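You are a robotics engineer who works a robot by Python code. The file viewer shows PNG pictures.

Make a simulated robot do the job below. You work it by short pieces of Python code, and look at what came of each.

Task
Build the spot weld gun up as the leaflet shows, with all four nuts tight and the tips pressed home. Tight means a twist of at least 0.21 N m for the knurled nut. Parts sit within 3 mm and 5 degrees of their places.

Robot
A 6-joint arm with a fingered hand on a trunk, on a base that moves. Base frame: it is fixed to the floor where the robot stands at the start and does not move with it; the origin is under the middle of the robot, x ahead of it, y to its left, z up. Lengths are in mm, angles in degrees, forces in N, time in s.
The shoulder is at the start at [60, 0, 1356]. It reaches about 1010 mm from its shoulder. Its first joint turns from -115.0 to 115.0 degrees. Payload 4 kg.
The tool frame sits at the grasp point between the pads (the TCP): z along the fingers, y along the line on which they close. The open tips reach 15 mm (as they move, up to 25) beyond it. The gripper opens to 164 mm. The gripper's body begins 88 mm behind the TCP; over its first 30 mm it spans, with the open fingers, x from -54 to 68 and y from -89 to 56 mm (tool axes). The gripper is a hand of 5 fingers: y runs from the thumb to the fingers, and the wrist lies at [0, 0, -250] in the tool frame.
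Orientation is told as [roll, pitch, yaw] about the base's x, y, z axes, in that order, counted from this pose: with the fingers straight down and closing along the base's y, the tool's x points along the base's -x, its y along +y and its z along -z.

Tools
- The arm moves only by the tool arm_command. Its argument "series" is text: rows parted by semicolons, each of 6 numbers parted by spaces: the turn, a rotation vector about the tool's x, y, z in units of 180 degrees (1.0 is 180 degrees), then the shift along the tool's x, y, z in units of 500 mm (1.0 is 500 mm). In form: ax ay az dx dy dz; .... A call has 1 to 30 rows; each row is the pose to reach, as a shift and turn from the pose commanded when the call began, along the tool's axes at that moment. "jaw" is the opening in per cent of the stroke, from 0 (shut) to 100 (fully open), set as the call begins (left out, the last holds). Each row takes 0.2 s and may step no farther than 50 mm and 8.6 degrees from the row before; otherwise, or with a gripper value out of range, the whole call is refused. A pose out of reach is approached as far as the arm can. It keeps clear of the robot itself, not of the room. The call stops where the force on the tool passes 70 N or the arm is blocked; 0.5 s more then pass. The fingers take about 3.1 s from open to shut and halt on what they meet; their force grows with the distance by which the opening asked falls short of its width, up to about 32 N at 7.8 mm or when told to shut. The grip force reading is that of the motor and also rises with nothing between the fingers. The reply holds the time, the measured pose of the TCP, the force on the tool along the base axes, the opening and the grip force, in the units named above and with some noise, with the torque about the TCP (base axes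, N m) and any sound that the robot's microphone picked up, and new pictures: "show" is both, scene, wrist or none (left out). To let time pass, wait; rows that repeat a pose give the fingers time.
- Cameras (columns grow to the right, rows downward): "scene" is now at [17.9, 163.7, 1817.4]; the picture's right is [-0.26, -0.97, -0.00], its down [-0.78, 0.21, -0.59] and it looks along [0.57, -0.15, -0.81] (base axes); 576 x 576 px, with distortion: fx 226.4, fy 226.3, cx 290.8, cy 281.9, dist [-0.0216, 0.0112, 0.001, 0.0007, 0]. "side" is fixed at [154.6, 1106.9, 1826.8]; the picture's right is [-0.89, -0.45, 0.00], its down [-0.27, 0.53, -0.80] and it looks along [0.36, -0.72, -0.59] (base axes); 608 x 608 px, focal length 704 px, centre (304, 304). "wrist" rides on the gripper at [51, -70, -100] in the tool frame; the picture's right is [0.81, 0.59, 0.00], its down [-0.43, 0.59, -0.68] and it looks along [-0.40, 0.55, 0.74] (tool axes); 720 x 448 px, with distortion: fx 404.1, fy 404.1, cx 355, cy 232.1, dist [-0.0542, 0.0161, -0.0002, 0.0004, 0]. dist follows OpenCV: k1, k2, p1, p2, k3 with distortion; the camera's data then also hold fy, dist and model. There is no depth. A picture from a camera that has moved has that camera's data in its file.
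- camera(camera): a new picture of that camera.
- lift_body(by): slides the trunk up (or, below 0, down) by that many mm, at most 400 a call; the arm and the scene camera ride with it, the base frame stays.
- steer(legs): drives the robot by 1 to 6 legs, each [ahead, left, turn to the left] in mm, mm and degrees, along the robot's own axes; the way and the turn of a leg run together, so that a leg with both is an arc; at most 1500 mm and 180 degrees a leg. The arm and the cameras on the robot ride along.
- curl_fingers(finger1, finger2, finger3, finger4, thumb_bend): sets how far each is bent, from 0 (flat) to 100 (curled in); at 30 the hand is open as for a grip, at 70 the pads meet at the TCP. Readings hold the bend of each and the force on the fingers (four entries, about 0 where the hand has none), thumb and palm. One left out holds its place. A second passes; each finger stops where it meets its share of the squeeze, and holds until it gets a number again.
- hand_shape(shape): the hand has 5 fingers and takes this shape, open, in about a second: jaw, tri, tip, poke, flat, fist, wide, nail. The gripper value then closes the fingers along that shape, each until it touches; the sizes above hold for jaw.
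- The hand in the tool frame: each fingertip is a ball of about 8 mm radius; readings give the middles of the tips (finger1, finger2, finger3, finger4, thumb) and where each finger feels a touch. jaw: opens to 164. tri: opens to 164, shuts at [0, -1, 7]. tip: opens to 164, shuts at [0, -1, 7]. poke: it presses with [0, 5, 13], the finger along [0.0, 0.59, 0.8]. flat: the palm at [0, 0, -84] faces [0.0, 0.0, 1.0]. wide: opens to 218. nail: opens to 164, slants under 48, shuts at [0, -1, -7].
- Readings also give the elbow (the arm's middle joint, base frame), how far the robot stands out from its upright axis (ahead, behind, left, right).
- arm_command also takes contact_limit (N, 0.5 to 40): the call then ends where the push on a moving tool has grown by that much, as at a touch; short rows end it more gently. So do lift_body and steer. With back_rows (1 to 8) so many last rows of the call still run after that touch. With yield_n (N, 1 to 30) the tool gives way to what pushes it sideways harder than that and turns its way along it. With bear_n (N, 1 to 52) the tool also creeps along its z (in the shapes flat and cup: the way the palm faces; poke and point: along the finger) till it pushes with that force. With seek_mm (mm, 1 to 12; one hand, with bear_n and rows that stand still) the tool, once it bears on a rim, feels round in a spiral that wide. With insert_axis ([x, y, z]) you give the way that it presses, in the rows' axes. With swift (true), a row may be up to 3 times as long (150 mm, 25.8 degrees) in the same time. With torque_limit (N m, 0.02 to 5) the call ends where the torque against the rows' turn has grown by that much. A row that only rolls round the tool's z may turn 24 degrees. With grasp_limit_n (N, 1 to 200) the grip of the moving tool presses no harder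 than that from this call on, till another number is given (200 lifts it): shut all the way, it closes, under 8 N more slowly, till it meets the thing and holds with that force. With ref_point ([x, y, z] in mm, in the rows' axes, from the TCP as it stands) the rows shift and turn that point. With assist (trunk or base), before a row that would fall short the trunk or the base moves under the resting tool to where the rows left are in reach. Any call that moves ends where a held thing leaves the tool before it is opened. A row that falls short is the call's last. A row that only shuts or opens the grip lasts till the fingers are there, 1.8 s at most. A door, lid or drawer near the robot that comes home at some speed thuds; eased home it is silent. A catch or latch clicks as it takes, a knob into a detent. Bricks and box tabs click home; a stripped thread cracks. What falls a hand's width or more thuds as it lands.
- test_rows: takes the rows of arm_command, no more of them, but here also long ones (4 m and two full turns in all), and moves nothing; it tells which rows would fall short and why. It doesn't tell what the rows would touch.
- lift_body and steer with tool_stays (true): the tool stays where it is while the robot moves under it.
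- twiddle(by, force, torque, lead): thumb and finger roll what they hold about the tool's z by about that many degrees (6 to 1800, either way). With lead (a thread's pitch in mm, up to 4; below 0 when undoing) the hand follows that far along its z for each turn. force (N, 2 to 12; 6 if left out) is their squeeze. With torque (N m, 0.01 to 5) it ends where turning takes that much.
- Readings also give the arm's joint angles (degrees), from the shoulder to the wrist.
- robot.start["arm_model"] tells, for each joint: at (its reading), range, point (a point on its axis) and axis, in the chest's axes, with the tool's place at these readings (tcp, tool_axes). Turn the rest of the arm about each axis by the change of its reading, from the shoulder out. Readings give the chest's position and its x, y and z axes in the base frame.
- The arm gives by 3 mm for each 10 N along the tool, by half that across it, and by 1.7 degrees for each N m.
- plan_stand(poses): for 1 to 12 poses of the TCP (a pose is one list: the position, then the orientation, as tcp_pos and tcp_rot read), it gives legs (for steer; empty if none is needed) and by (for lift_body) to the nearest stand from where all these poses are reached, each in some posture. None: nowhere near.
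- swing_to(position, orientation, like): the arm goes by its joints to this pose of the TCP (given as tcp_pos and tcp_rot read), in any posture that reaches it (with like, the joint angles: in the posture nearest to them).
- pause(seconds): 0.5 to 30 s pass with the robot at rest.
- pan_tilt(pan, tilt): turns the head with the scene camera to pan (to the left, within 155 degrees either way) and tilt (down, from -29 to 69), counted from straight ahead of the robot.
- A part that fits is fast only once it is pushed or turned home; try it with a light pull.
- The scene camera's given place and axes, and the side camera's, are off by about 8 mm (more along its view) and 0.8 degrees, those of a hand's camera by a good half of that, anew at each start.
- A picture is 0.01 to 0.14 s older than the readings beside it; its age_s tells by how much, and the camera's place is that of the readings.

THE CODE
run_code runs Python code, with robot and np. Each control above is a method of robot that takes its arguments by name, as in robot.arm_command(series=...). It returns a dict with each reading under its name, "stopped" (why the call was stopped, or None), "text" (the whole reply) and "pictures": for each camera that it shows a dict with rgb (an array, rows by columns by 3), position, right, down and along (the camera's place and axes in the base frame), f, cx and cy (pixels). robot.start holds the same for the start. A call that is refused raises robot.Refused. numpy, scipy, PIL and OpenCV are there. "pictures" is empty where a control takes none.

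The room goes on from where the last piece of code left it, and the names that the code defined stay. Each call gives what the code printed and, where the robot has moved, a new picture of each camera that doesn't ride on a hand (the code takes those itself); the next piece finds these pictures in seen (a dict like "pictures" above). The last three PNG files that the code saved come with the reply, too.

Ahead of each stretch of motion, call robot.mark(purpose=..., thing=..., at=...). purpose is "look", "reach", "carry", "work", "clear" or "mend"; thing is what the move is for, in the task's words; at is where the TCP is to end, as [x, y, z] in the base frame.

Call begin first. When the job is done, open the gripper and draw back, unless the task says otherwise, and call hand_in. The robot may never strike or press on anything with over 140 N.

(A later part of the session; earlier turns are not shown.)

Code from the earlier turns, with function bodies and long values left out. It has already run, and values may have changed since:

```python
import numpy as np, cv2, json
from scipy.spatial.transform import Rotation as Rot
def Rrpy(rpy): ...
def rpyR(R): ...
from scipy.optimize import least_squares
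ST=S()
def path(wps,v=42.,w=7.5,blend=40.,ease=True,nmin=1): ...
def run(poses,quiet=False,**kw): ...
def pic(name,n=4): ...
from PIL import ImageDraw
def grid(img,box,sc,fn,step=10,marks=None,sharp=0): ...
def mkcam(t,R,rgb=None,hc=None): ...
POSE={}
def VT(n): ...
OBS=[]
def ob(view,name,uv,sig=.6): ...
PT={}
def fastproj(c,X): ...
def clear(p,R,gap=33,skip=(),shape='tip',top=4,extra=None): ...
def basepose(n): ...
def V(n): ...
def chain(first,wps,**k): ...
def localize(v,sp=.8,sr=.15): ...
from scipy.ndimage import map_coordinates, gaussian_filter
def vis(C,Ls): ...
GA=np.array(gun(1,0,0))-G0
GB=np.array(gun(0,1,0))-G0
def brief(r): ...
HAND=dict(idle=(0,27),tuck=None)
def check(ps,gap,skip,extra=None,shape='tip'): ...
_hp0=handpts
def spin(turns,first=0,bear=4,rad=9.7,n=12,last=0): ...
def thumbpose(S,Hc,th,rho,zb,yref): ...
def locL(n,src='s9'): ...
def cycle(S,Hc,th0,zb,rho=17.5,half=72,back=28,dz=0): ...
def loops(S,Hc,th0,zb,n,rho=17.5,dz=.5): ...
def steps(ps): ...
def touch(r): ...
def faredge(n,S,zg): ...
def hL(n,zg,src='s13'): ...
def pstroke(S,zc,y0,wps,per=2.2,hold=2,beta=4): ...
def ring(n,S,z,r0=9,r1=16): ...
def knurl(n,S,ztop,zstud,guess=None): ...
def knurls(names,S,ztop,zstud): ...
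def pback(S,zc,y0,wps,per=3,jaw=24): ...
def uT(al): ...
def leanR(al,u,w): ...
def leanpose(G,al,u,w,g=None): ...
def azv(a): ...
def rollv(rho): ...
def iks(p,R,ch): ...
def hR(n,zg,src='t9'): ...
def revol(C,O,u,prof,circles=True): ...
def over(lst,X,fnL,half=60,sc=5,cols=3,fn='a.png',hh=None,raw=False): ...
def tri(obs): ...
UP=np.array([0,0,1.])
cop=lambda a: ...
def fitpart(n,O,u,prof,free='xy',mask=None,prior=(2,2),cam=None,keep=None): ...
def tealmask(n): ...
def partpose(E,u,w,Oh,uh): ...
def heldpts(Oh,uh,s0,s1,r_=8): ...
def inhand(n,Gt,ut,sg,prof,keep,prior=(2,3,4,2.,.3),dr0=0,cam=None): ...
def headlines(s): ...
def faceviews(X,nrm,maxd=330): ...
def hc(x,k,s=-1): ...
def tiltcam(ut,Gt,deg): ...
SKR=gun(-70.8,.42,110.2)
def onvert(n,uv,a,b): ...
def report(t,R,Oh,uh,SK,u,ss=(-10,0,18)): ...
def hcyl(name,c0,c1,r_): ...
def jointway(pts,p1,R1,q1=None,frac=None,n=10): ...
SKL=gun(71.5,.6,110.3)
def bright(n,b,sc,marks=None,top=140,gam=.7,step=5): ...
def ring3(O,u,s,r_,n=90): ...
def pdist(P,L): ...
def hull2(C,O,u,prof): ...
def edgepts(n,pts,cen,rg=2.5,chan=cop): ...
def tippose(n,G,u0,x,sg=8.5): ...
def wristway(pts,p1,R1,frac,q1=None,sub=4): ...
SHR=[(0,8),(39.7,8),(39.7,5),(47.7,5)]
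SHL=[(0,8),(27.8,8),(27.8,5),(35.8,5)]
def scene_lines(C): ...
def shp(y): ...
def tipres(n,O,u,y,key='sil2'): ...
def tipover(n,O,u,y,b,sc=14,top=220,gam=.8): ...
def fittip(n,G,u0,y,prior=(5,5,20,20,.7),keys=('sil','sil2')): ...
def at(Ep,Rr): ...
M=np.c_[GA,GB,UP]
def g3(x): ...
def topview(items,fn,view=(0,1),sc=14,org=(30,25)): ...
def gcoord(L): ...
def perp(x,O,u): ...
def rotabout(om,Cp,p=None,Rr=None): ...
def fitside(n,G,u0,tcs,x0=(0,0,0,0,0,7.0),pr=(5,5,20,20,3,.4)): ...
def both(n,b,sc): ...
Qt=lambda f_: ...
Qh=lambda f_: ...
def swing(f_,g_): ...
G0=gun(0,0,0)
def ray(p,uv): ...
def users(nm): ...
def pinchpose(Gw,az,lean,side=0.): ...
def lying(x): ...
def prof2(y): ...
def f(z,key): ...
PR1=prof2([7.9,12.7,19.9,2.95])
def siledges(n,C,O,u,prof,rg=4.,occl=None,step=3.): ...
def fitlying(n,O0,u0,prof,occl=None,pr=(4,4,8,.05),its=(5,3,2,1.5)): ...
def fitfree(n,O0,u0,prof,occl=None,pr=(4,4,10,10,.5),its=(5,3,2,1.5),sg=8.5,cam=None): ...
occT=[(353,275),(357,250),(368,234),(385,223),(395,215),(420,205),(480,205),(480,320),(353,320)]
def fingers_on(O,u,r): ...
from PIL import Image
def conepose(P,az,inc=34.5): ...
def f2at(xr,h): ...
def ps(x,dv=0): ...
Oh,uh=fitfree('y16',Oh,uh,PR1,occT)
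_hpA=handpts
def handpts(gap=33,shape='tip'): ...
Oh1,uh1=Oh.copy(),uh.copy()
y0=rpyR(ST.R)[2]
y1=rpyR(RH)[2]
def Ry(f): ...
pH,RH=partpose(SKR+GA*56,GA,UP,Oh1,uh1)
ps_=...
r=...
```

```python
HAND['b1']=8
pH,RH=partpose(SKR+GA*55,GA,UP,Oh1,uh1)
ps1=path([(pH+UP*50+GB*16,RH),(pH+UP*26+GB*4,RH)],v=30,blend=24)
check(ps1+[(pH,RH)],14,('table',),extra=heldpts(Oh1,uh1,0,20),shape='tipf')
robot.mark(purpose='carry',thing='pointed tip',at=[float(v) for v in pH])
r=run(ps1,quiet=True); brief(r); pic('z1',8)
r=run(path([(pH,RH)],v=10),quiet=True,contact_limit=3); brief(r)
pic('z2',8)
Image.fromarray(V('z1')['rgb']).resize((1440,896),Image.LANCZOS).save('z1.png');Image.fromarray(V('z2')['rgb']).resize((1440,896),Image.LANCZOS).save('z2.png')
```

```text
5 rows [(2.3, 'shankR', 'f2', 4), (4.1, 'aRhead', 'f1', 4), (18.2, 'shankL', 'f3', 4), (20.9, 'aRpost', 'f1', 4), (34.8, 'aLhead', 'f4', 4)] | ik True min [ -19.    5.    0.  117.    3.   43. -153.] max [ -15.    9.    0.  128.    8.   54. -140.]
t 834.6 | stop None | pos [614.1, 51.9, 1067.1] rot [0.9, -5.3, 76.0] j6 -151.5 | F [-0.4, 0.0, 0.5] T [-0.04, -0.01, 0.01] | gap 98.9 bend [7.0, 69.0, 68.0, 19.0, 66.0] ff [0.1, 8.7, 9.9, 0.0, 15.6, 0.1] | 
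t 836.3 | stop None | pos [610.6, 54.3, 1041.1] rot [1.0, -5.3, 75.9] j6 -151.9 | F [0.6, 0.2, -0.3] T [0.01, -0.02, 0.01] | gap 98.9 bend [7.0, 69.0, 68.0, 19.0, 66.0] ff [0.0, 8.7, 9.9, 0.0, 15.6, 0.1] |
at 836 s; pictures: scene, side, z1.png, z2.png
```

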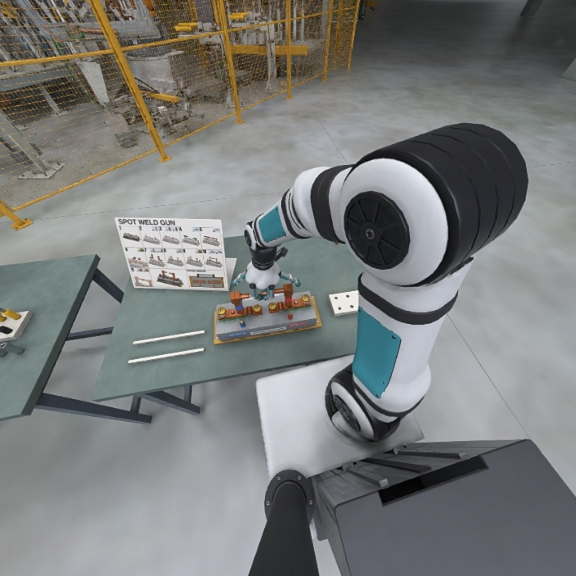

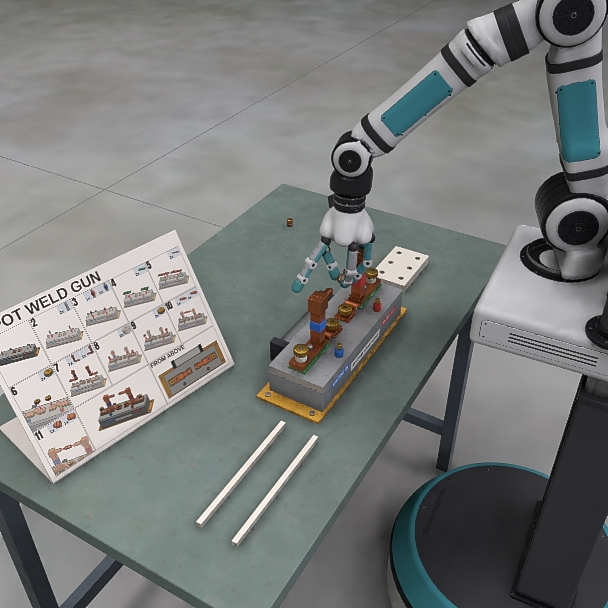

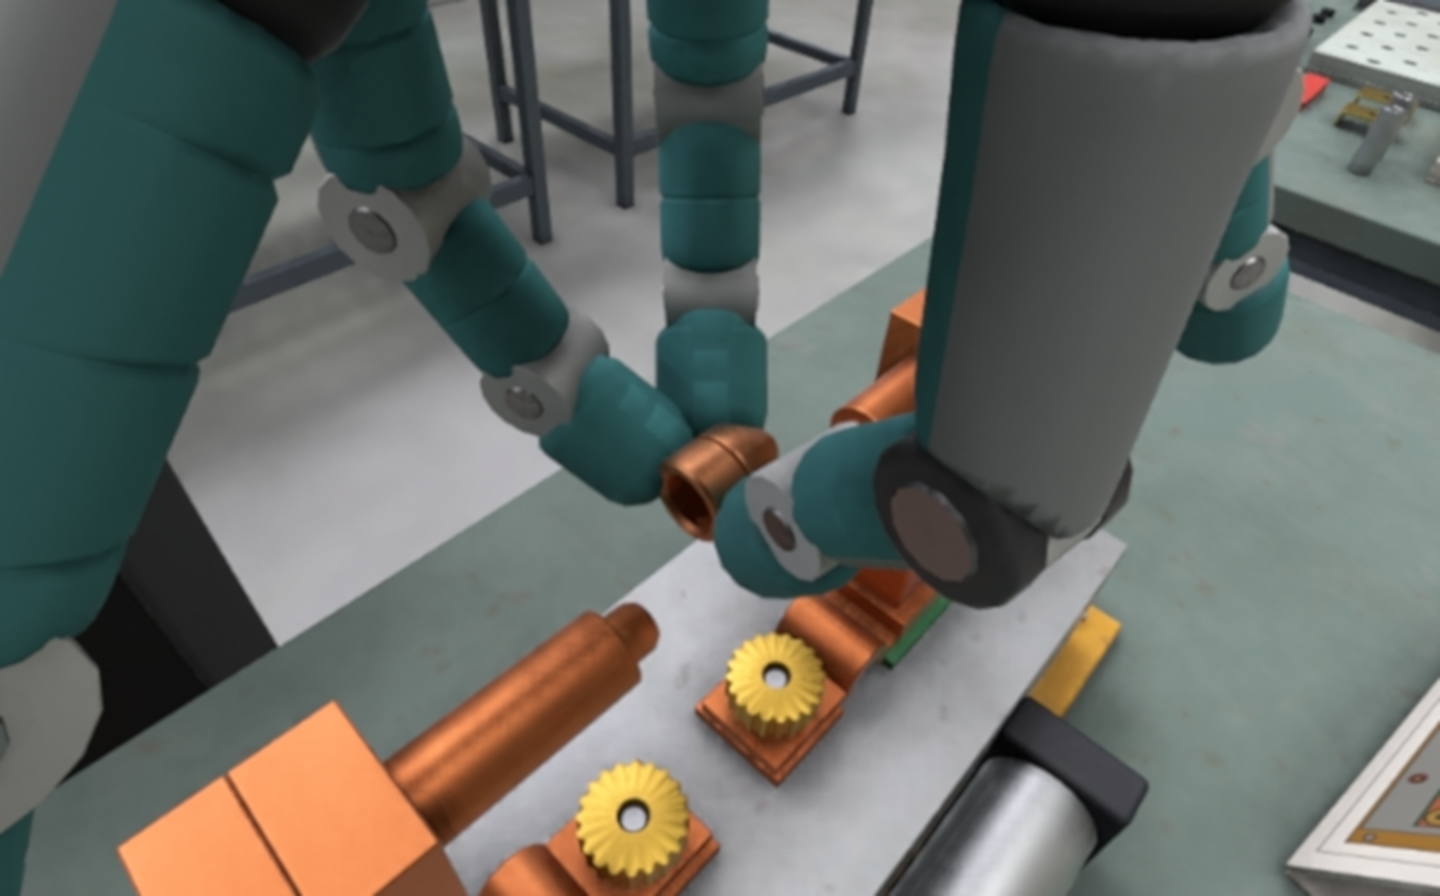

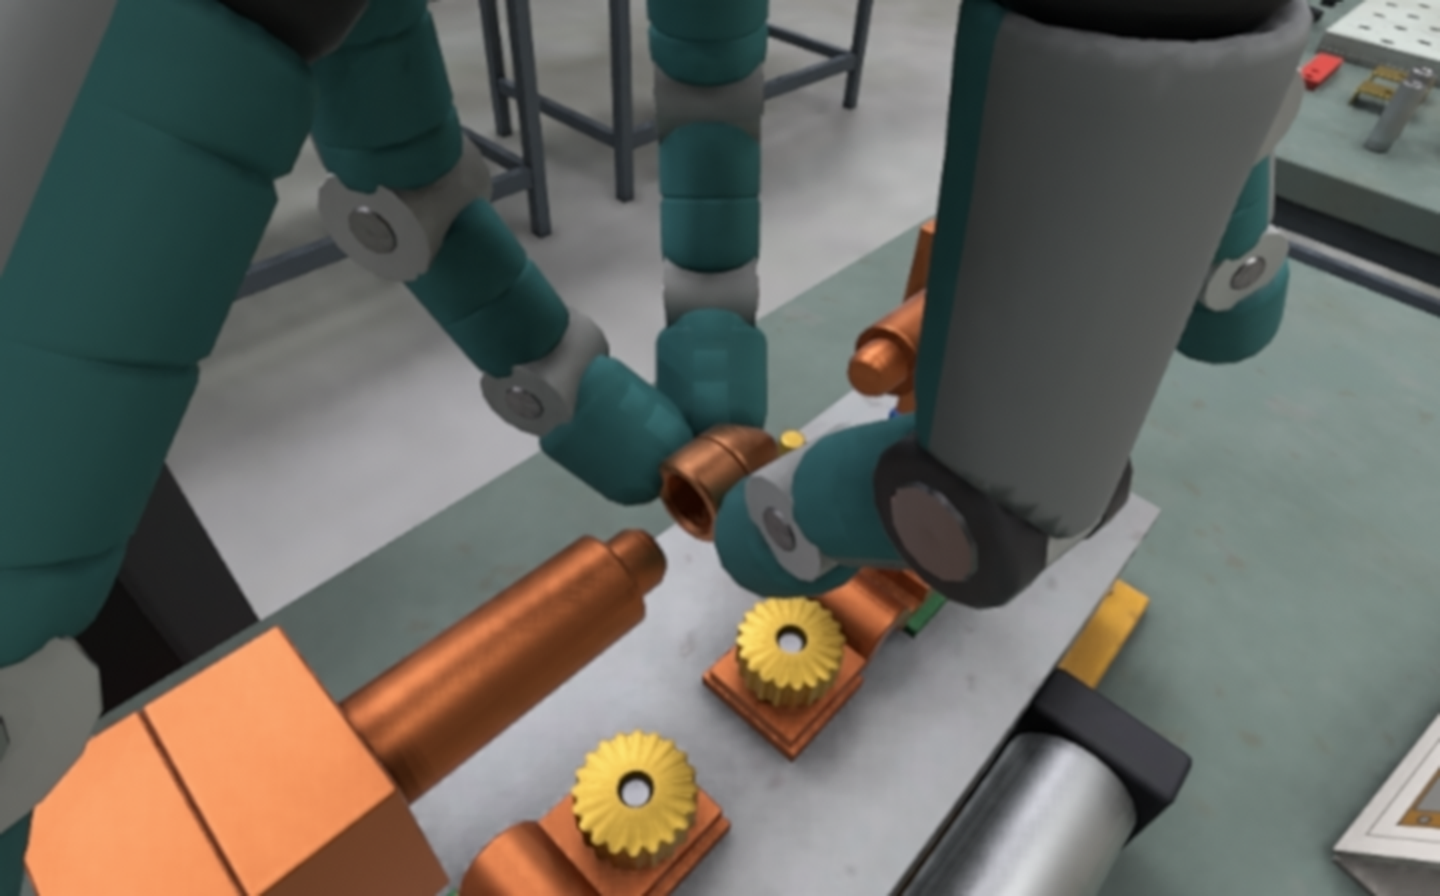

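```python
for k,v in PT.items(): print(k,np.round((v-G0)@M,1),sorted({o[0] for o in OBS if o[1]==k})[-4:])
def ov(n,box=(0,180,620,448),sc=2.6):
    C=V(n); mk=vis(C,revol(C,SKR,GA,SHR)+revol(C,SKL,-GA,SHL))
    im=grid(C['rgb'],box,sc,None,step=20,marks=mk); d=ImageDraw.Draw(im)
    for k,v in PT.items():
        Y=(v-C['position'])@C['along']
        if Y<20: continue
        x,y=fastproj(C,v)[0]; x=(x-box[0])*sc; y=(y-box[1])*sc
        d.ellipse([x-2,y-2,x+2,y+2],outline=(0,255,255)); d.text((x+3,y),k,fill=(0,255,255))
    return im
ov('z2',(0,100,620,448)).save('z2.png')
```

```text
holeL [114.8  -0.    0. ] ['b1', 'd3', 'h4']
studL [149.8  -0.   44. ] ['d3', 'j4', 'j5', 'j6']
studiL [28.  -0.  22.3] ['b2', 'f3', 'i10', 'k5']
holeBlue [ 84.8 -47.2   0. ] ['b1', 'd3', 'd4', 'f3']
topBL [179.3  54.9   0. ] ['m6', 'm7', 'm8', 'm9']
boltBL [192.6  50.3 -62.3] ['b1', 'd3', 'h4', 'h5']
plBL [204.4  69.7 -66.7] ['m6', 'm7', 'm8', 'm9']
padLBL [43.6 17.   4.5] ['i5', 'i6', 'i7', 'i8']
padLBR [12.5 17.   4.5] ['b2', 'i10']
topFL [179.3 -64.7   0. ] ['p4', 'p5', 'p6', 'p7']
boltFL [192.6 -49.7 -62.3] ['s6', 's7', 's8', 's9']
plFL [204.4 -69.1 -66.7] ['s7', 's8', 's9', 'w0']
padLFL [ 43.6 -17.    4.5] ['b1', 'b2']
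padLFR [ 12.5 -17.    4.5] ['b1', 'b2']
holeR [-114.8    0.     0. ] ['c4', 'g5', 'g6', 'w0']
studR [-149.8    0.    44. ] ['j4', 'j5', 'j6', 'j8']
studiR [-28.    0.   22.3] ['e4', 'g5', 'g6', 'j8']
holeRed [-84.8 -47.2   0. ] ['b2', 'd3', 'd4', 'e4']
topBR [-179.3   54.9    0. ] ['n7', 'n8', 'q4', 'w0']
boltBR [-192.6   50.3  -62.3] ['t7', 't8', 't9', 'w0']
plBR [-204.4   69.7  -66.7] ['t6', 't7', 't8', 'w0']
padRBL [-12.5  17.    4.5] ['b2']
padRBR [-43.6  17.    4.5] ['g5', 'g6', 'g7', 'g8']
topFR [-179.3  -64.7    0. ] ['c4', 'w0']
boltFR [-192.6  -49.7  -62.3] ['d1', 'w0']
plFR [-204.4  -69.1  -66.7] ['d3', 'g5', 'g6', 'w0']
padRFL [-12.5 -17.    4.5] ['b2', 'e4']
padRFR [-43.6 -17.    4.5] ['b2', 'e4']
s1a [269.9   2.2 -57.1] ['a1', 'b1', 'i1']
s2a [334.9   2.2 -56.9] ['a1', 'b1', 'j1']
g1big [-222.4  249.2  -68. ] ['c4', 'd3', 'g1', 'g2']
bush2 [-255.7  415.1  -61.8] ['g5', 'g6', 'g7', 'g8']
armRs [-404.2 -107.7  -65.6] ['c1', 'e1', 'f1', 'w0']
armRcorner [-419.   -89.   -65.2] ['c1', 'e1', 'f1', 'w0']
dow1top [-290.1  -15.6  -27.9] ['c1', 'd1', 'w0']
holderBL [-265.    55.   -52.2] ['n5', 'n6', 'n7', 'n8']
shStop [-289.9   34.4  -16. ] ['d1', 'e4', 'u13', 'u7']
dow2top [-339.9  -15.8  -27.5] ['c1', 'c2']
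nutC [-97.  303.1 -58.9] ['b1', 'd1', 'd3']
holderBR [-414.4   54.2  -50.7] ['n5', 'n6', 'n7', 'n8']
dow1base [-290.   -15.3  -51.6] ['c1', 'd1', 'e4']
dow2base [-339.9  -15.5  -51.3] ['d1', 'e4', 'f1', 'f3']
fitRtop [-389.9   34.2  -23.1] ['d1', 'e1']
armRb [-369.5 -113.6  -65.5] ['e1', 'w0']
g1small [-231.7  215.7  -68.3] ['b2', 'c4', 'd3', 'f3']
g2small [-335.5  194.4  -67.7] ['g5', 'g6', 'g7', 'g8']
shLtop [-340.4   34.7   -4.1] ['e1', 'e4', 'f1']
g2big [-352.7  225.   -67.8] ['g5', 'g6', 'g7', 'g8']
nutD [-314.9  332.2  -58.5] ['b2', 'g1']
bush1 [-197.3  452.2  -61.6] ['g5', 'g6', 'g7', 'g8']
nutA [ 181.6 -153.   -58.3] ['i1', 'w0']
studiLbase [28.  -0.   4.5] ['i5', 'i6']
studLbase [149.8  -0.    0. ] []
studiRbase [-28.    0.    4.5] []
studRbase [-149.8    0.     0. ] []
dowLtop [114.8  -0.   26.2] ['v6', 'v7', 'v8', 'v9']
dowRtop [-114.8    0.    26.2] ['u13', 'u7', 'u8', 'u9']
nutB [425.8  64.6 -57.6] ['a1', 'j1']
gpRa [-68.7  19.7   6.7] ['k5', 'k6', 'k7', 'k9']
fitBluetop [ 84.8 -47.2  28.3] ['v6', 'v7', 'v8', 'v9']
fitRedtop [-84.8 -47.2  28.3] ['t6', 't7', 't8', 't9']
nutRtop [-28.    0.   24.2] ['u9', 'v5', 'v6', 'v7']
nutLtop [28.  -0.  24.2] ['v6', 'v7', 'v8', 'v9']
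studL2 [149.5   0.3  44.1] ['v6', 'v7', 'v8', 'v9']
studR2 [-149.8    0.    44.1] ['w11', 'w16', 'w6', 'w9']
hR010 [-71.1  14.4  96. ] ['u7']
hR001 [-70.5 -13.  125. ] ['u7']
hR000 [-70.8 -13.   95.8] ['u7', 'w6', 'w7', 'w8']
hR101 [-99.9 -13.4 125.1] ['u7', 'w6']
hR100 [-100.1  -13.1   95.9] ['w6', 'w7', 'w8', 'w9']
bandR1 [-74.3  11.5  70.7] ['w6', 'w7', 'w8', 'w9']
bandR2 [-74.2 -10.4  70.4] ['w6', 'w7', 'w8', 'w9']
bandR3 [-96.4 -10.7  70.5] ['w11', 'w16', 'w6', 'w9']
bandR4 [-74.2 -10.4  51.1] ['w6', 'w7', 'w8', 'w9']
hR011 [-70.8  14.2 125.1] ['u11', 'u12', 'u8', 'u9']
studiL2 [28.  -0.  22.3] []
studiR2 [-28.    0.   22.3] []
bandL1 [ 74.6 -10.5  70.8] ['v10', 'v5']
bandL2 [74.6 11.5 70.9] ['v6', 'v7', 'v8', 'v9']
bandL3 [96.7 11.6 70.4] ['v5']
bandL4 [74.7 11.7 51.1] ['v6', 'v7', 'v8', 'v9']
bandL5 [ 74.6 -10.5  51.7] ['v6', 'v7', 'v8', 'v9']
hL001 [ 72.  -13.4 124.6] []
at 836 s; pictures: z2.png
```

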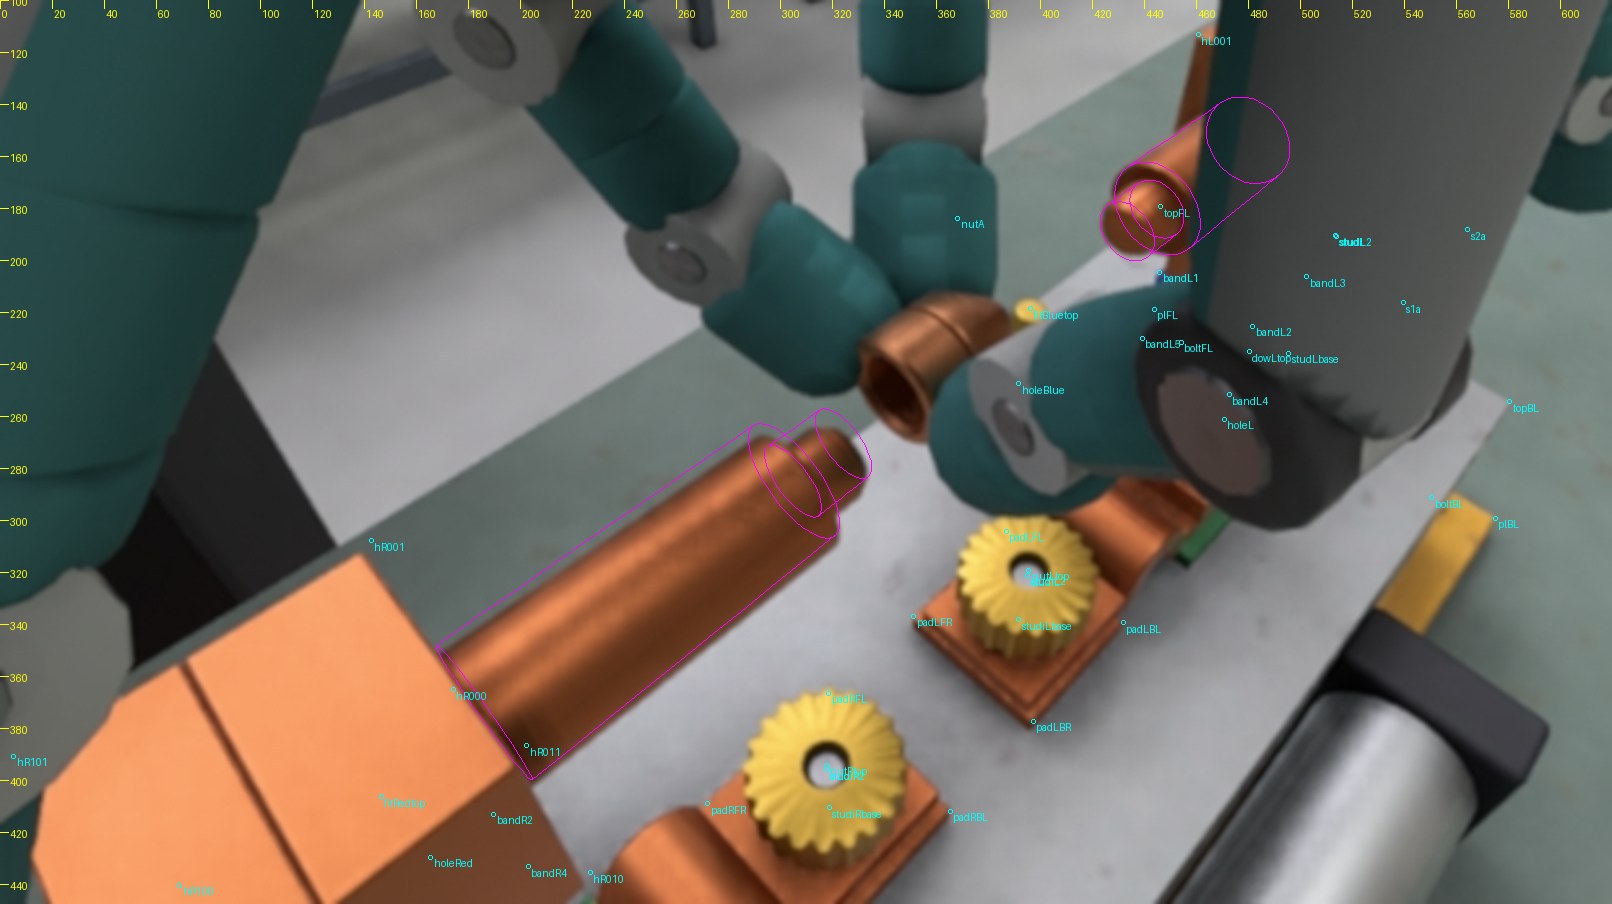

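```python
def tiles(n,names,h=12,sc=12,cols=5):
    C=V(n); T=[]
    for k in names:
        x,y=fastproj(C,PT[k])[0]
        if not(0<x<720 and 0<y<448): continue
        b=(int(x)-h,int(y)-h,int(x)+h,int(y)+h); im=grid(C['rgb'],b,sc,None,step=4,marks=[np.array([x,y])]); ImageDraw.Draw(im).text((60,2*h*sc-14),n+' '+k,fill=(0,255,255)); T.append(im)
    return T
def sheet(T,fn,cols=6):
    w,h=T[0].size; im=Image.new('RGB',(w*cols,h*((len(T)+cols-1)//cols)))
    for i,t_ in enumerate(T): im.paste(t_,((i%cols)*w,(i//cols)*h))
    im.save(fn)
nm=['hR001','hR011','hR010','hR101','nutRtop','nutLtop','fitBluetop','topBL','plBL','studL2','hL001']
sheet(tiles('z2',['hR001','hR011','hR010','nutRtop','nutLtop','fitBluetop','topBL','plBL'])+tiles('z1',['hR001','hR011','hR101','nutRtop','nutLtop','topBL','plBL','hL001']),'a.png')
sheet(tiles('z0',['hR001','hR011','hR010','hR101','nutRtop','nutLtop','topBL','studL2','bandR1','hR000']),'b.png',5)
```

```text
at 836 s; pictures: a.png, b.png
```

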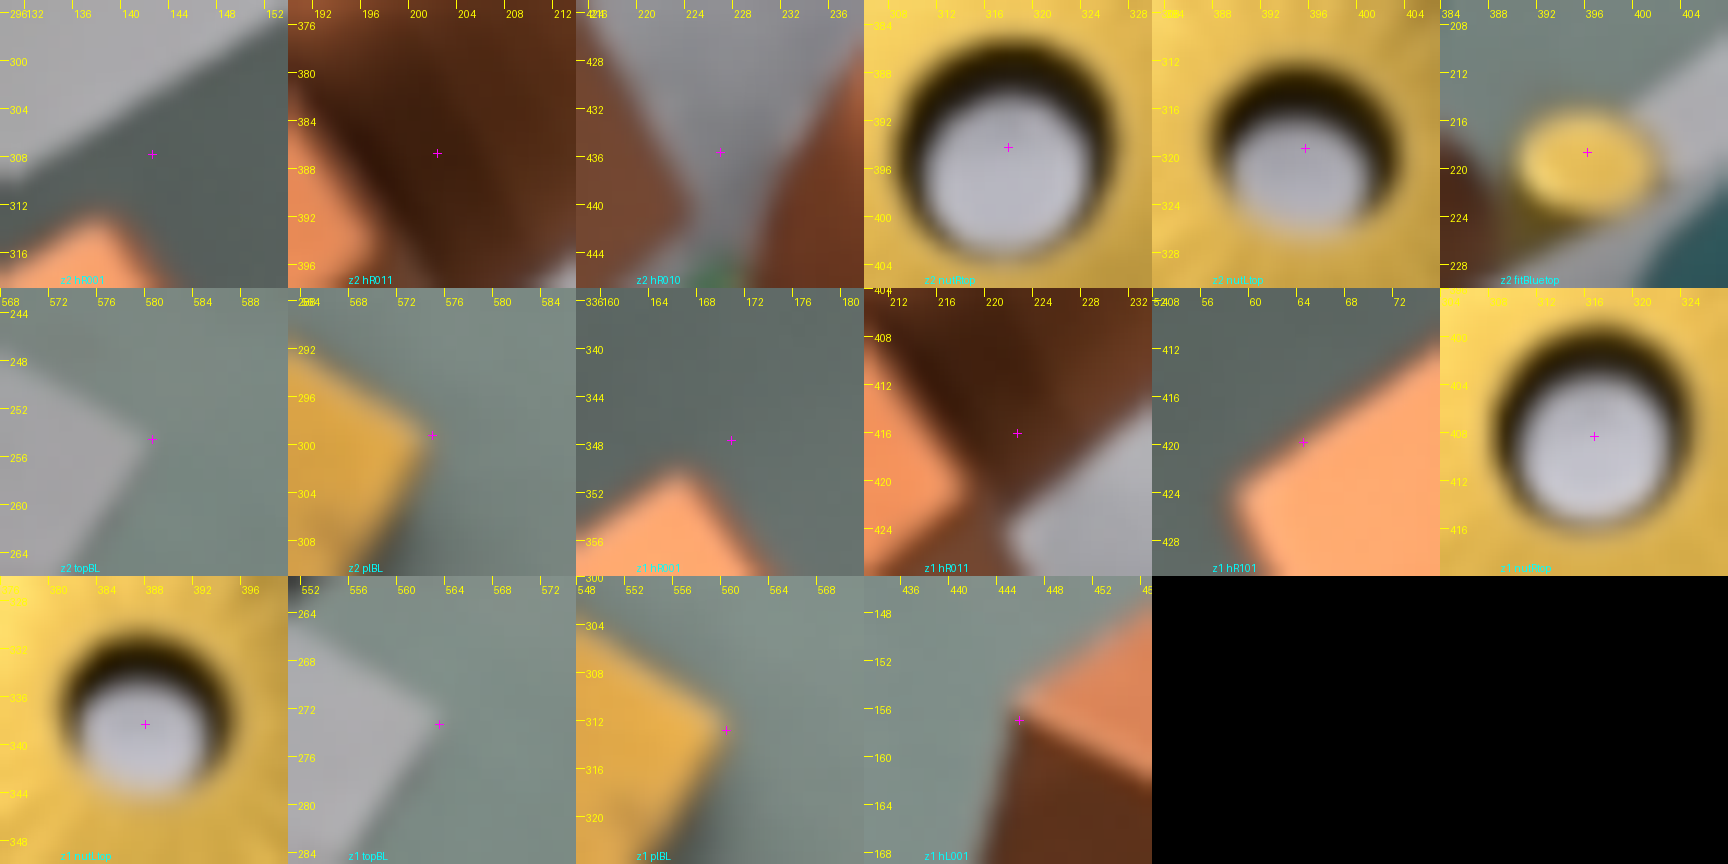

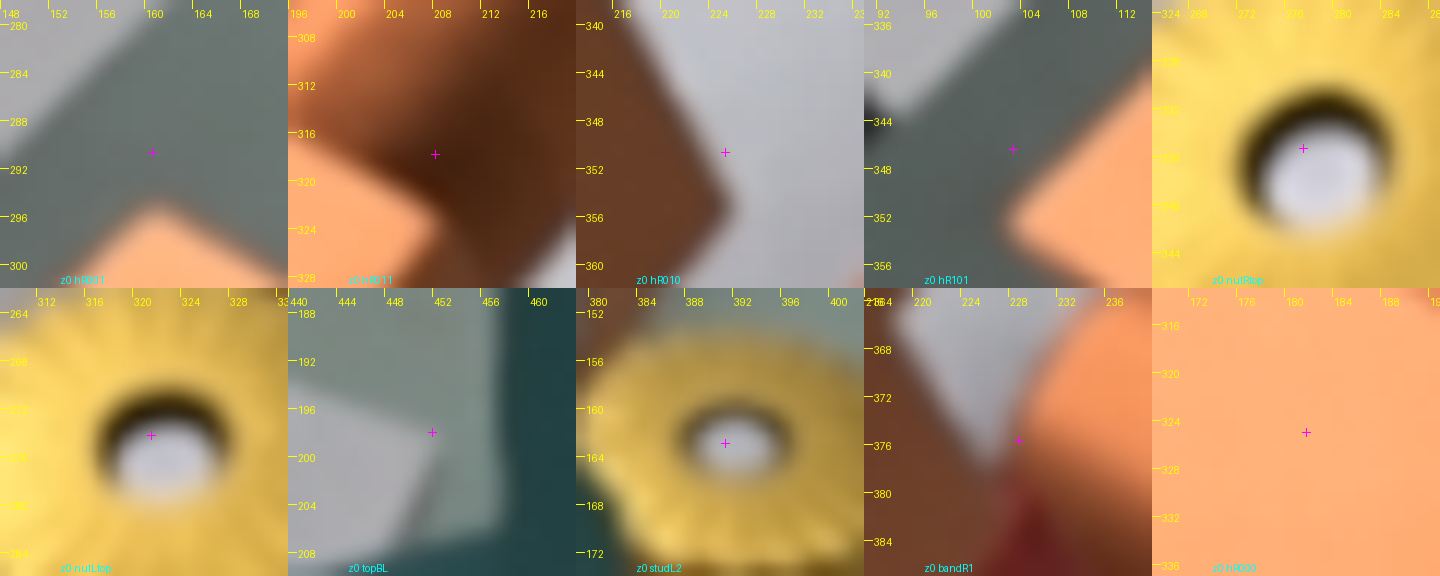

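```python
picks={'z2':{'nutRtop':(317.7,394.5),'nutLtop':(395.8,319.4),'fitBluetop':(396.2,219.5),'topBL':(580.3,254.9),'plBL':(575.2,299.5),'A001':(138.4,312.2),'A011':(197.6,394.4),'A010':(225.2,440.6)},
'z1':{'nutRtop':(316.8,407.8),'nutLtop':(388.1,337.6),'topBL':(563.9,272.6),'plBL':(560.9,312.2),'B001':(445.0,155.2),'A001':(167.0,349.5),'A011':(218.9,421.0),'A101':(58.5,424.0)},
'z0':{'nutRtop':(278.6,336.3),'nutLtop':(322.6,275.1),'topBL':(452.8,198.4),'studL2':(392.2,163.2),'A001':(161.0,294.3),'A011':(208.9,323.6),'A010':(226.5,355.4),'A101':(102.3,352.5)}}
for v,d in picks.items():
    OBS[:]=[o for o in OBS if o[0]!=v]
    for k,uv in d.items():
        if k in PT: ob(v,k,uv,.4)
    POSE.pop(v,None); localize(v)
def tri(k):
    vs=[v for v in picks if k in picks[v]]; X0=PT['hR'+k[1:]]
    s=least_squares(lambda X:np.concatenate([fastproj(V(v),X)[0]-picks[v][k] for v in vs]),X0); print(k,vs,np.round((s.x-G0)@M,2),'shift',np.round((s.x-X0)@M,2),'res',s.fun.round(1)); return s.x
for k in('A001','A011','A010','A101'): tri(k)
```

```text
z2 corr [ 0.19 -0.03  0.33  0.02  0.07  0.02] res {'nutRtop': [0.2, -0.0], 'nutLtop': [-0.2, 0.3], 'fitBluetop': [-0.1, -0.4], 'topBL': [0.3, 0.0], 'plBL': [-0.2, 0.1]}
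  pose [ 611.02   54.05 1041.22] [ 1.08 -5.28 75.91]
z1 corr [ 0.17  0.03 -0.45 -0.06  0.02 -0.01] res {'nutRtop': [0.0, -0.1], 'nutLtop': [0.0, 0.1], 'topBL': [-0.0, 0.1], 'plBL': [-0.1, 0.0]}
  pose [ 614.09   52.4  1066.21] [ 0.91 -5.22 76.01]
z0 corr [-0.67  0.22  0.1  -0.02  0.07 -0.02] res {'nutRtop': [-0.0, -0.1], 'nutLtop': [-0.1, -0.1], 'topBL': [0.0, 0.0], 'studL2': [0.0, 0.2]}
  pose [ 675.29   20.18 1097.79] [ 0.38 -1.39 60.32]
A001 ['z2', 'z1', 'z0'] [-71.75 -12.51 125.31] shift [-1.21  0.54  0.28] res [ 0.3 -0.5  0.1  0.7 -0.6 -0. ]
A011 ['z2', 'z1', 'z0'] [-72.25  14.46 124.1 ] shift [-1.44  0.27 -0.98] res [ 0.4 -0.2 -0.2  0.4 -0.6 -0.1]
A010 ['z2', 'z0'] [-72.03  14.43  94.18] shift [-0.91  0.06 -1.8 ] res [ 0.1  0.  -0.1 -0. ]
A101 ['z1', 'z0'] [-101.5   -13.77  123.93] shift [-1.59 -0.4  -1.2 ] res [ 0.2  0.2 -0.3 -0.2]
at 836 s; pictures: none, as the robot has not moved
```

```python
a=bright('z2',(270,200,400,320),10,top=255,gam=.8,step=10); a.save('a.png')
bright('z1',(270,280,350,360),10,top=255,gam=.8,step=10).save('b.png')
```

```text
at 836 s; pictures: a.png, b.png
```

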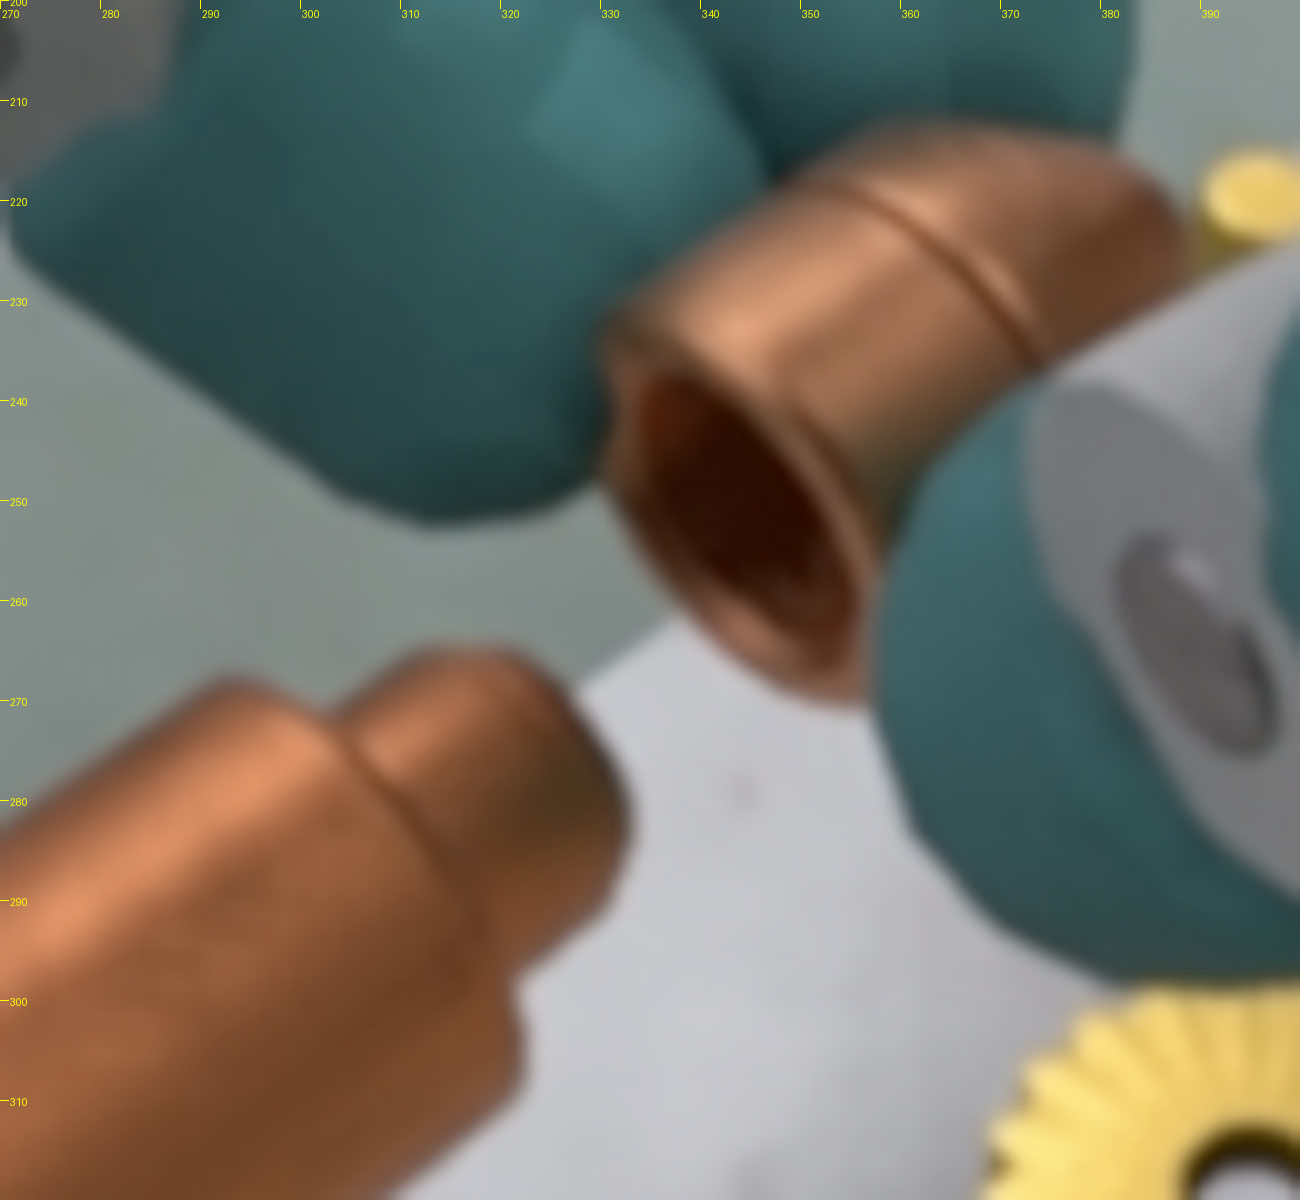

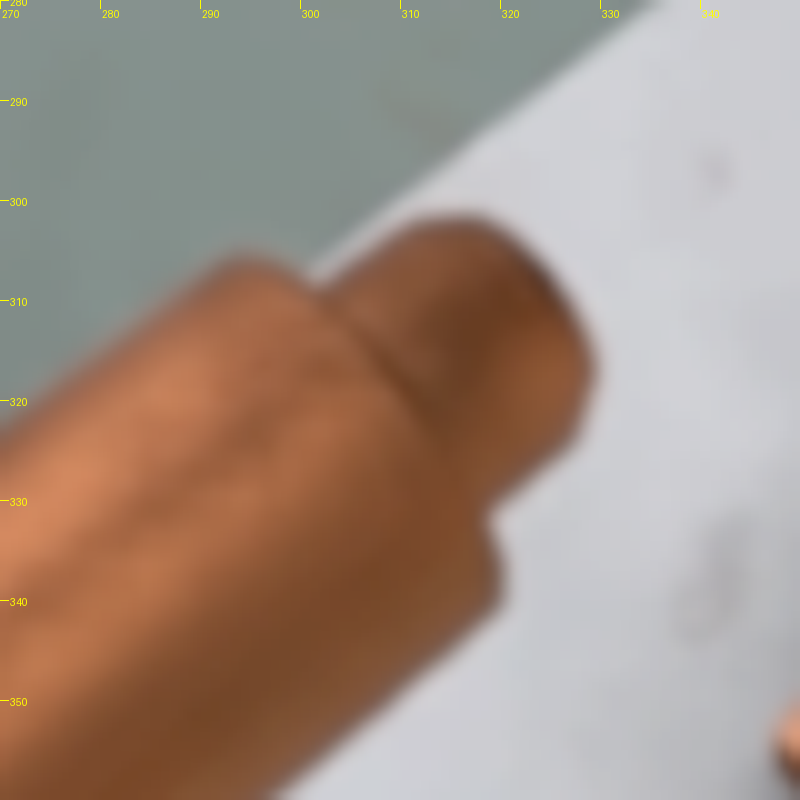

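```python
def coledges(rgb,P,N,rg=3.,thr=25):
    "sub-pixel colour edges along the normals N at the points P"
    q=np.arange(-rg-1.2,rg+1.21,.1); xy=P[:,None]+q[None,:,None]*N[:,None]
    pr=np.stack([map_coordinates(rgb[...,c].astype(float),[xy[...,1]-.5,xy[...,0]-.5],order=3,mode='nearest') for c in range(3)],-1)
    d=pr[:,24:]-pr[:,:-24]; sc=np.linalg.norm(d,axis=2)*((d[...,0]-d[...,1])<0); i=sc.argmax(1)
    ok=(sc.max(1)>thr)&(i>0)&(i<sc.shape[1]-1); return P+q[12:-12][i][:,None]*N,ok
def outline(L,step=2.):
    s=np.r_[0,np.cumsum(np.linalg.norm(np.diff(L,axis=0),axis=1))]; ss=np.arange(0,s[-1],step); P=np.c_[np.interp(ss,s,L[:,0]),np.interp(ss,s,L[:,1])]
    tg=np.roll(P,-1,0)-np.roll(P,1,0); N=np.c_[tg[:,1],-tg[:,0]]; N/=np.linalg.norm(N,axis=1)[:,None]; N*=np.sign(((P-P.mean(0))*N).sum(1))[:,None]; return P,N
def inpoly(L,P,m): 
    Lf=np.array(L,np.float32); return np.array([cv2.pointPolygonTest(Lf,(float(a),float(b)),True)>m for a,b in P])
def shk(x):
    "x: b,z at the shoulder; yaw,pitch; a of shoulder; spigot length; r body; r spigot; chamfers"
    u=GA+GB*np.radians(x[2])+UP*np.radians(x[3]); u/=np.linalg.norm(u); Sx=SKR+GA*x[4]+GB*x[0]+UP*x[1]
    return Sx,u,[(-45,x[6]),(-x[9],x[6]),(0,x[6]-x[9])],[(-5,x[7]),(x[5]-x[8],x[7]),(x[5],x[7]-x[8]*x[10])]
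def shedges(n,x,rg,smin=-30):
    C=V(n); Sx,u,pb,psg=shk(x); Lb=hull2(C,Sx,u,pb); Ls=hull2(C,Sx,u,psg); out=[]
    e0=fastproj(C,np.array([Sx+u*smin,Sx])); dv=e0[1]-e0[0]
    for L,Lo in((Lb,Ls),(Ls,Lb)):
        P,N=outline(L); Q,ok=coledges(C['rgb'],P,N,rg); ok&=~inpoly(Lo,P,-2.5)&((P-e0[0])@dv>0); out.append(Q[ok])
    return out
vs=['z0','z1','z2']; P0={v:POSE[v] for v in vs}
xs=np.array([0,0,0,0,38.5,7.5,8,5,1.5,.8,1.]); xs0=xs.copy(); xp=np.zeros((3,6))
def camx(v,d): t0,R0=basepose(v); return mkcam(t0+d[:3],Rot.from_rotvec(np.radians(d[3:])).as_matrix()@R0)
AP={k:PT['hR'+k[1:]]+M@np.array([-1.3,0,-.9]) for k in('A001','A011','A010','A101')}; ak=list(AP)
z=np.r_[xs,xp.ravel(),np.concatenate([AP[k] for k in ak])]
for rg in(6,3,2):
    E={v:shedges(v,z[:11],rg) for v in vs}
    def f(z):
        Sx,u,pb,psg=shk(z[:11]); o=[]; A=dict(zip(ak,z[29:].reshape(-1,3)))
        for i,v in enumerate(vs):
            d=z[11+6*i:17+6*i]; C=camx(v,d)
            o+=[pdist(E[v][0],hull2(C,Sx,u,pb))/.4,pdist(E[v][1],hull2(C,Sx,u,psg))/.4,d[:3]/.7,d[3:]/.12]
            for k,uv in picks[v].items():
                X=PT.get(k,A.get(k))
                if X is not None: o.append((fastproj(C,X)[0]-uv)/.35)
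        o.append((z[8:11]-xs0[8:11])/np.array([.7,.5,.3])); return np.concatenate(o)
    s_=least_squares(f,z,loss='soft_l1'); z=s_.x
    for i,v in enumerate(vs): d=z[11+6*i:17+6*i]; t0,R0=basepose(v); POSE[v]=(t0+d[:3],Rot.from_rotvec(np.radians(d[3:])).as_matrix()@R0)
print('x',z[:11].round(2),'\nsd',np.sqrt(np.diag(np.linalg.pinv(s_.jac.T@s_.jac)))[:11].round(2),'\nposes',z[11:29].reshape(3,6).round(2),'med',np.median(np.abs(s_.fun))*.4)
xs=z[:11].copy(); Sx,us,pb,psg=shk(xs); t,R=POSE['z2']; print('shoulder in tool z2',(Sx-t)@R,'end',(Sx+us*xs[5]-t)@R,'u',us@R)
C=V('z2'); grid(C['rgb'],(200,240,350,370),7,'a.png',marks=[hull2(C,Sx,us,pb),hull2(C,Sx,us,psg)]+list(E['z2'][0])+list(E['z2'][1]))
```

```text
x [ 1.31 -0.08  0.61 -0.14 39.09  7.71  7.83  5.02  1.81  0.36  0.62] 
sd [0.57 0.99 0.36 0.65 0.51 0.29 0.06 0.05 0.13 0.3  0.06] 
poses [[-0.75  0.3   0.36 -0.06  0.02 -0.01]
 [ 0.28 -0.11 -0.52 -0.02  0.04  0.01]
 [ 0.02  0.08  0.03  0.04  0.04 -0.02]] med 0.07260373583741447
shoulder in tool z2 [25.71 -9.91  5.29] end [18.16 -8.55  6.04] u [-0.98  0.18  0.1 ]
at 836 s; pictures: a.png
```

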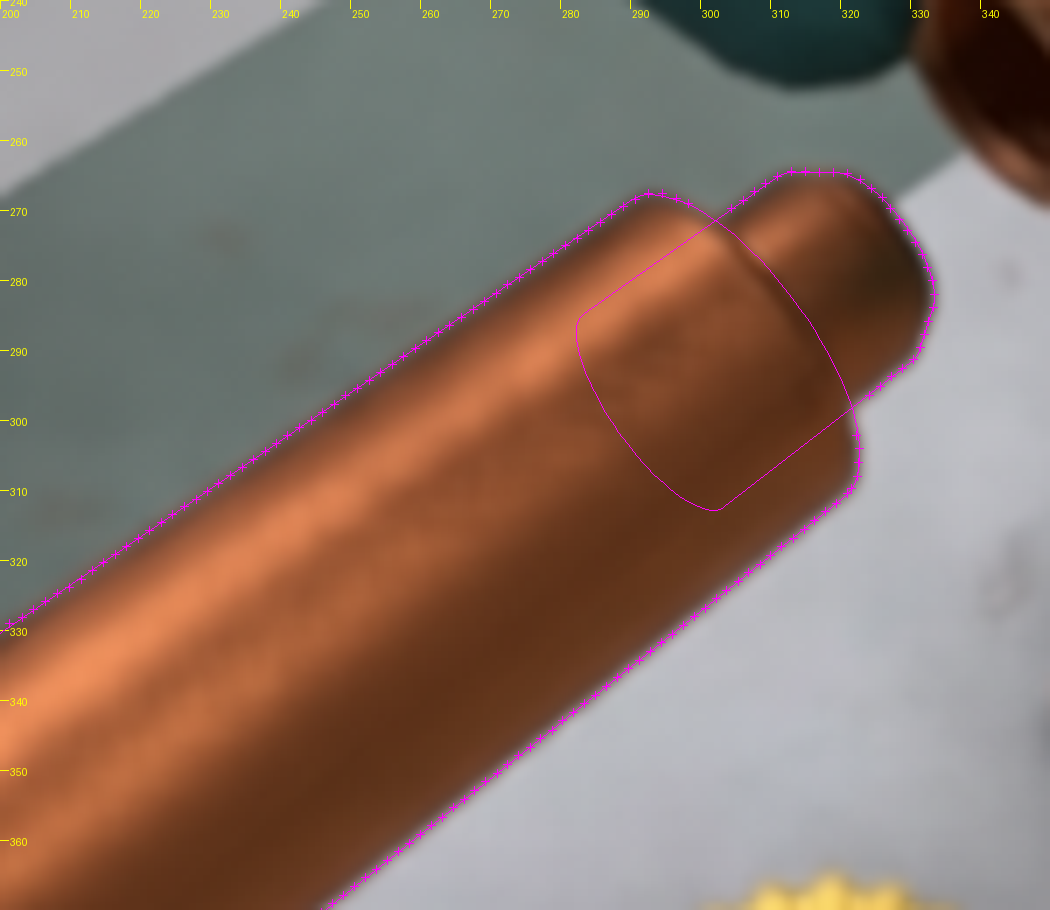

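```python
occT2=[(357,275),(356.5,266),(358,256),(361,248),(367,241),(374,237),(388,229),(410,216),(470,216),(470,320),(360,320)]
occF2=[(300,232),(329,234),(332,238),(332,245),(329,250),(300,255)]
def tipedges(n,O,u,prof,rg,occs):
    C=VT(n); P,N=outline(hull2(C,O,u,prof),1.5); Q,ok=coledges(C['rgb'],P,N,rg,20)
    for oc in occs: ok&=~inpoly(oc,P,-1.5)
    return Q[ok]
def fittip(ns,O0,u0,profn,p0,psd,occs,dsd=2.,its=(3,2,1.5)):
    x=np.r_[np.zeros(5),p0]; G=O0+u0*8.5; C=VT(ns[0])
    for rg in its:
        Q=np.concatenate([tipedges(n,*tippose(n,G,u0,x),profn(x[5:]),rg,occs) for n in ns])
        s_=least_squares(lambda x:np.r_[pdist(Q,hull2(C,*tippose(ns[0],G,u0,x),profn(x[5:])))/(.4*np.sqrt(len(ns))),x[:5]/np.array([4,4,10,10,dsd]),(x[5:]-p0)/psd],x,loss='soft_l1'); x=s_.x
    O,u=tippose(ns[0],G,u0,x); print(len(Q),'x',x.round(2),'sd',np.sqrt(np.diag(np.linalg.pinv(s_.jac.T@s_.jac))).round(2),'\n O',O,'u',u); return O,u,profn(x[5:]),Q
prof1=lambda p:[(0,7.83-p[0]),(p[0],7.83),(p[1],7.83),(p[2],p[3])]
for ns in(['z1','z2'],['y15','y16'],['z1','z2','y15','y16']):
    O,u,pf,Q=fittip(ns,Oh1,uh1,prof1,np.array([.5,12.7,19.9,2.95]),np.array([.2,.4,.15,.2]),[occT2,occF2])
C=VT('z2'); grid(C['rgb'],(315,200,400,285),12,'a.png',marks=[hull2(C,O,u,pf),fastproj(C,ring3(O,u,0,6))]+list(Q))
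t,R=POSE['z2']; d=t+R@O-Sx; print('base from shoulder: along',d@us,'b',(d-us*(d@us))@GB,'z',(d-us*(d@us))[2],'axis',(R@u)@M,us@M)
vw=(t+R@O-V('z2')['position']); vw/=np.linalg.norm(vw); print('view',vw@M)
```

```text
141 x [ 0.17 -0.45  0.73 -6.35  1.19  0.51 13.15 19.85  3.02] sd [0.06 0.17 0.42 1.95 0.94 0.18 0.24 0.15 0.13] 
 O [ 8.   -2.66  8.47] u [-0.99  0.13 -0.  ]
136 x [ 0.27 -0.22 -0.46 -0.05  2.63  0.85 12.92 19.88  3.21] sd [0.07 0.23 0.51 2.89 1.36 0.39 0.3  0.14 0.19] 
 O [ 7.17 -2.18  8.56] u [-0.98  0.17  0.1 ]
273 x [ 0.15 -0.27  0.37 -5.13  1.04  0.51 12.99 19.69  2.99] sd [0.07 0.2  0.4  2.28 1.16 0.19 0.27 0.22 0.15] 
 O [ 7.88 -2.82  8.12] u [-0.99  0.14  0.02]
base from shoulder: along 18.990704067198124 b -3.833633033210948 z -0.9876857418028374 axis [1.   0.05 0.07] [ 1.    0.01 -0.  ]
view [ 0.48 -0.46 -0.75]
at 836 s; pictures: a.png
```

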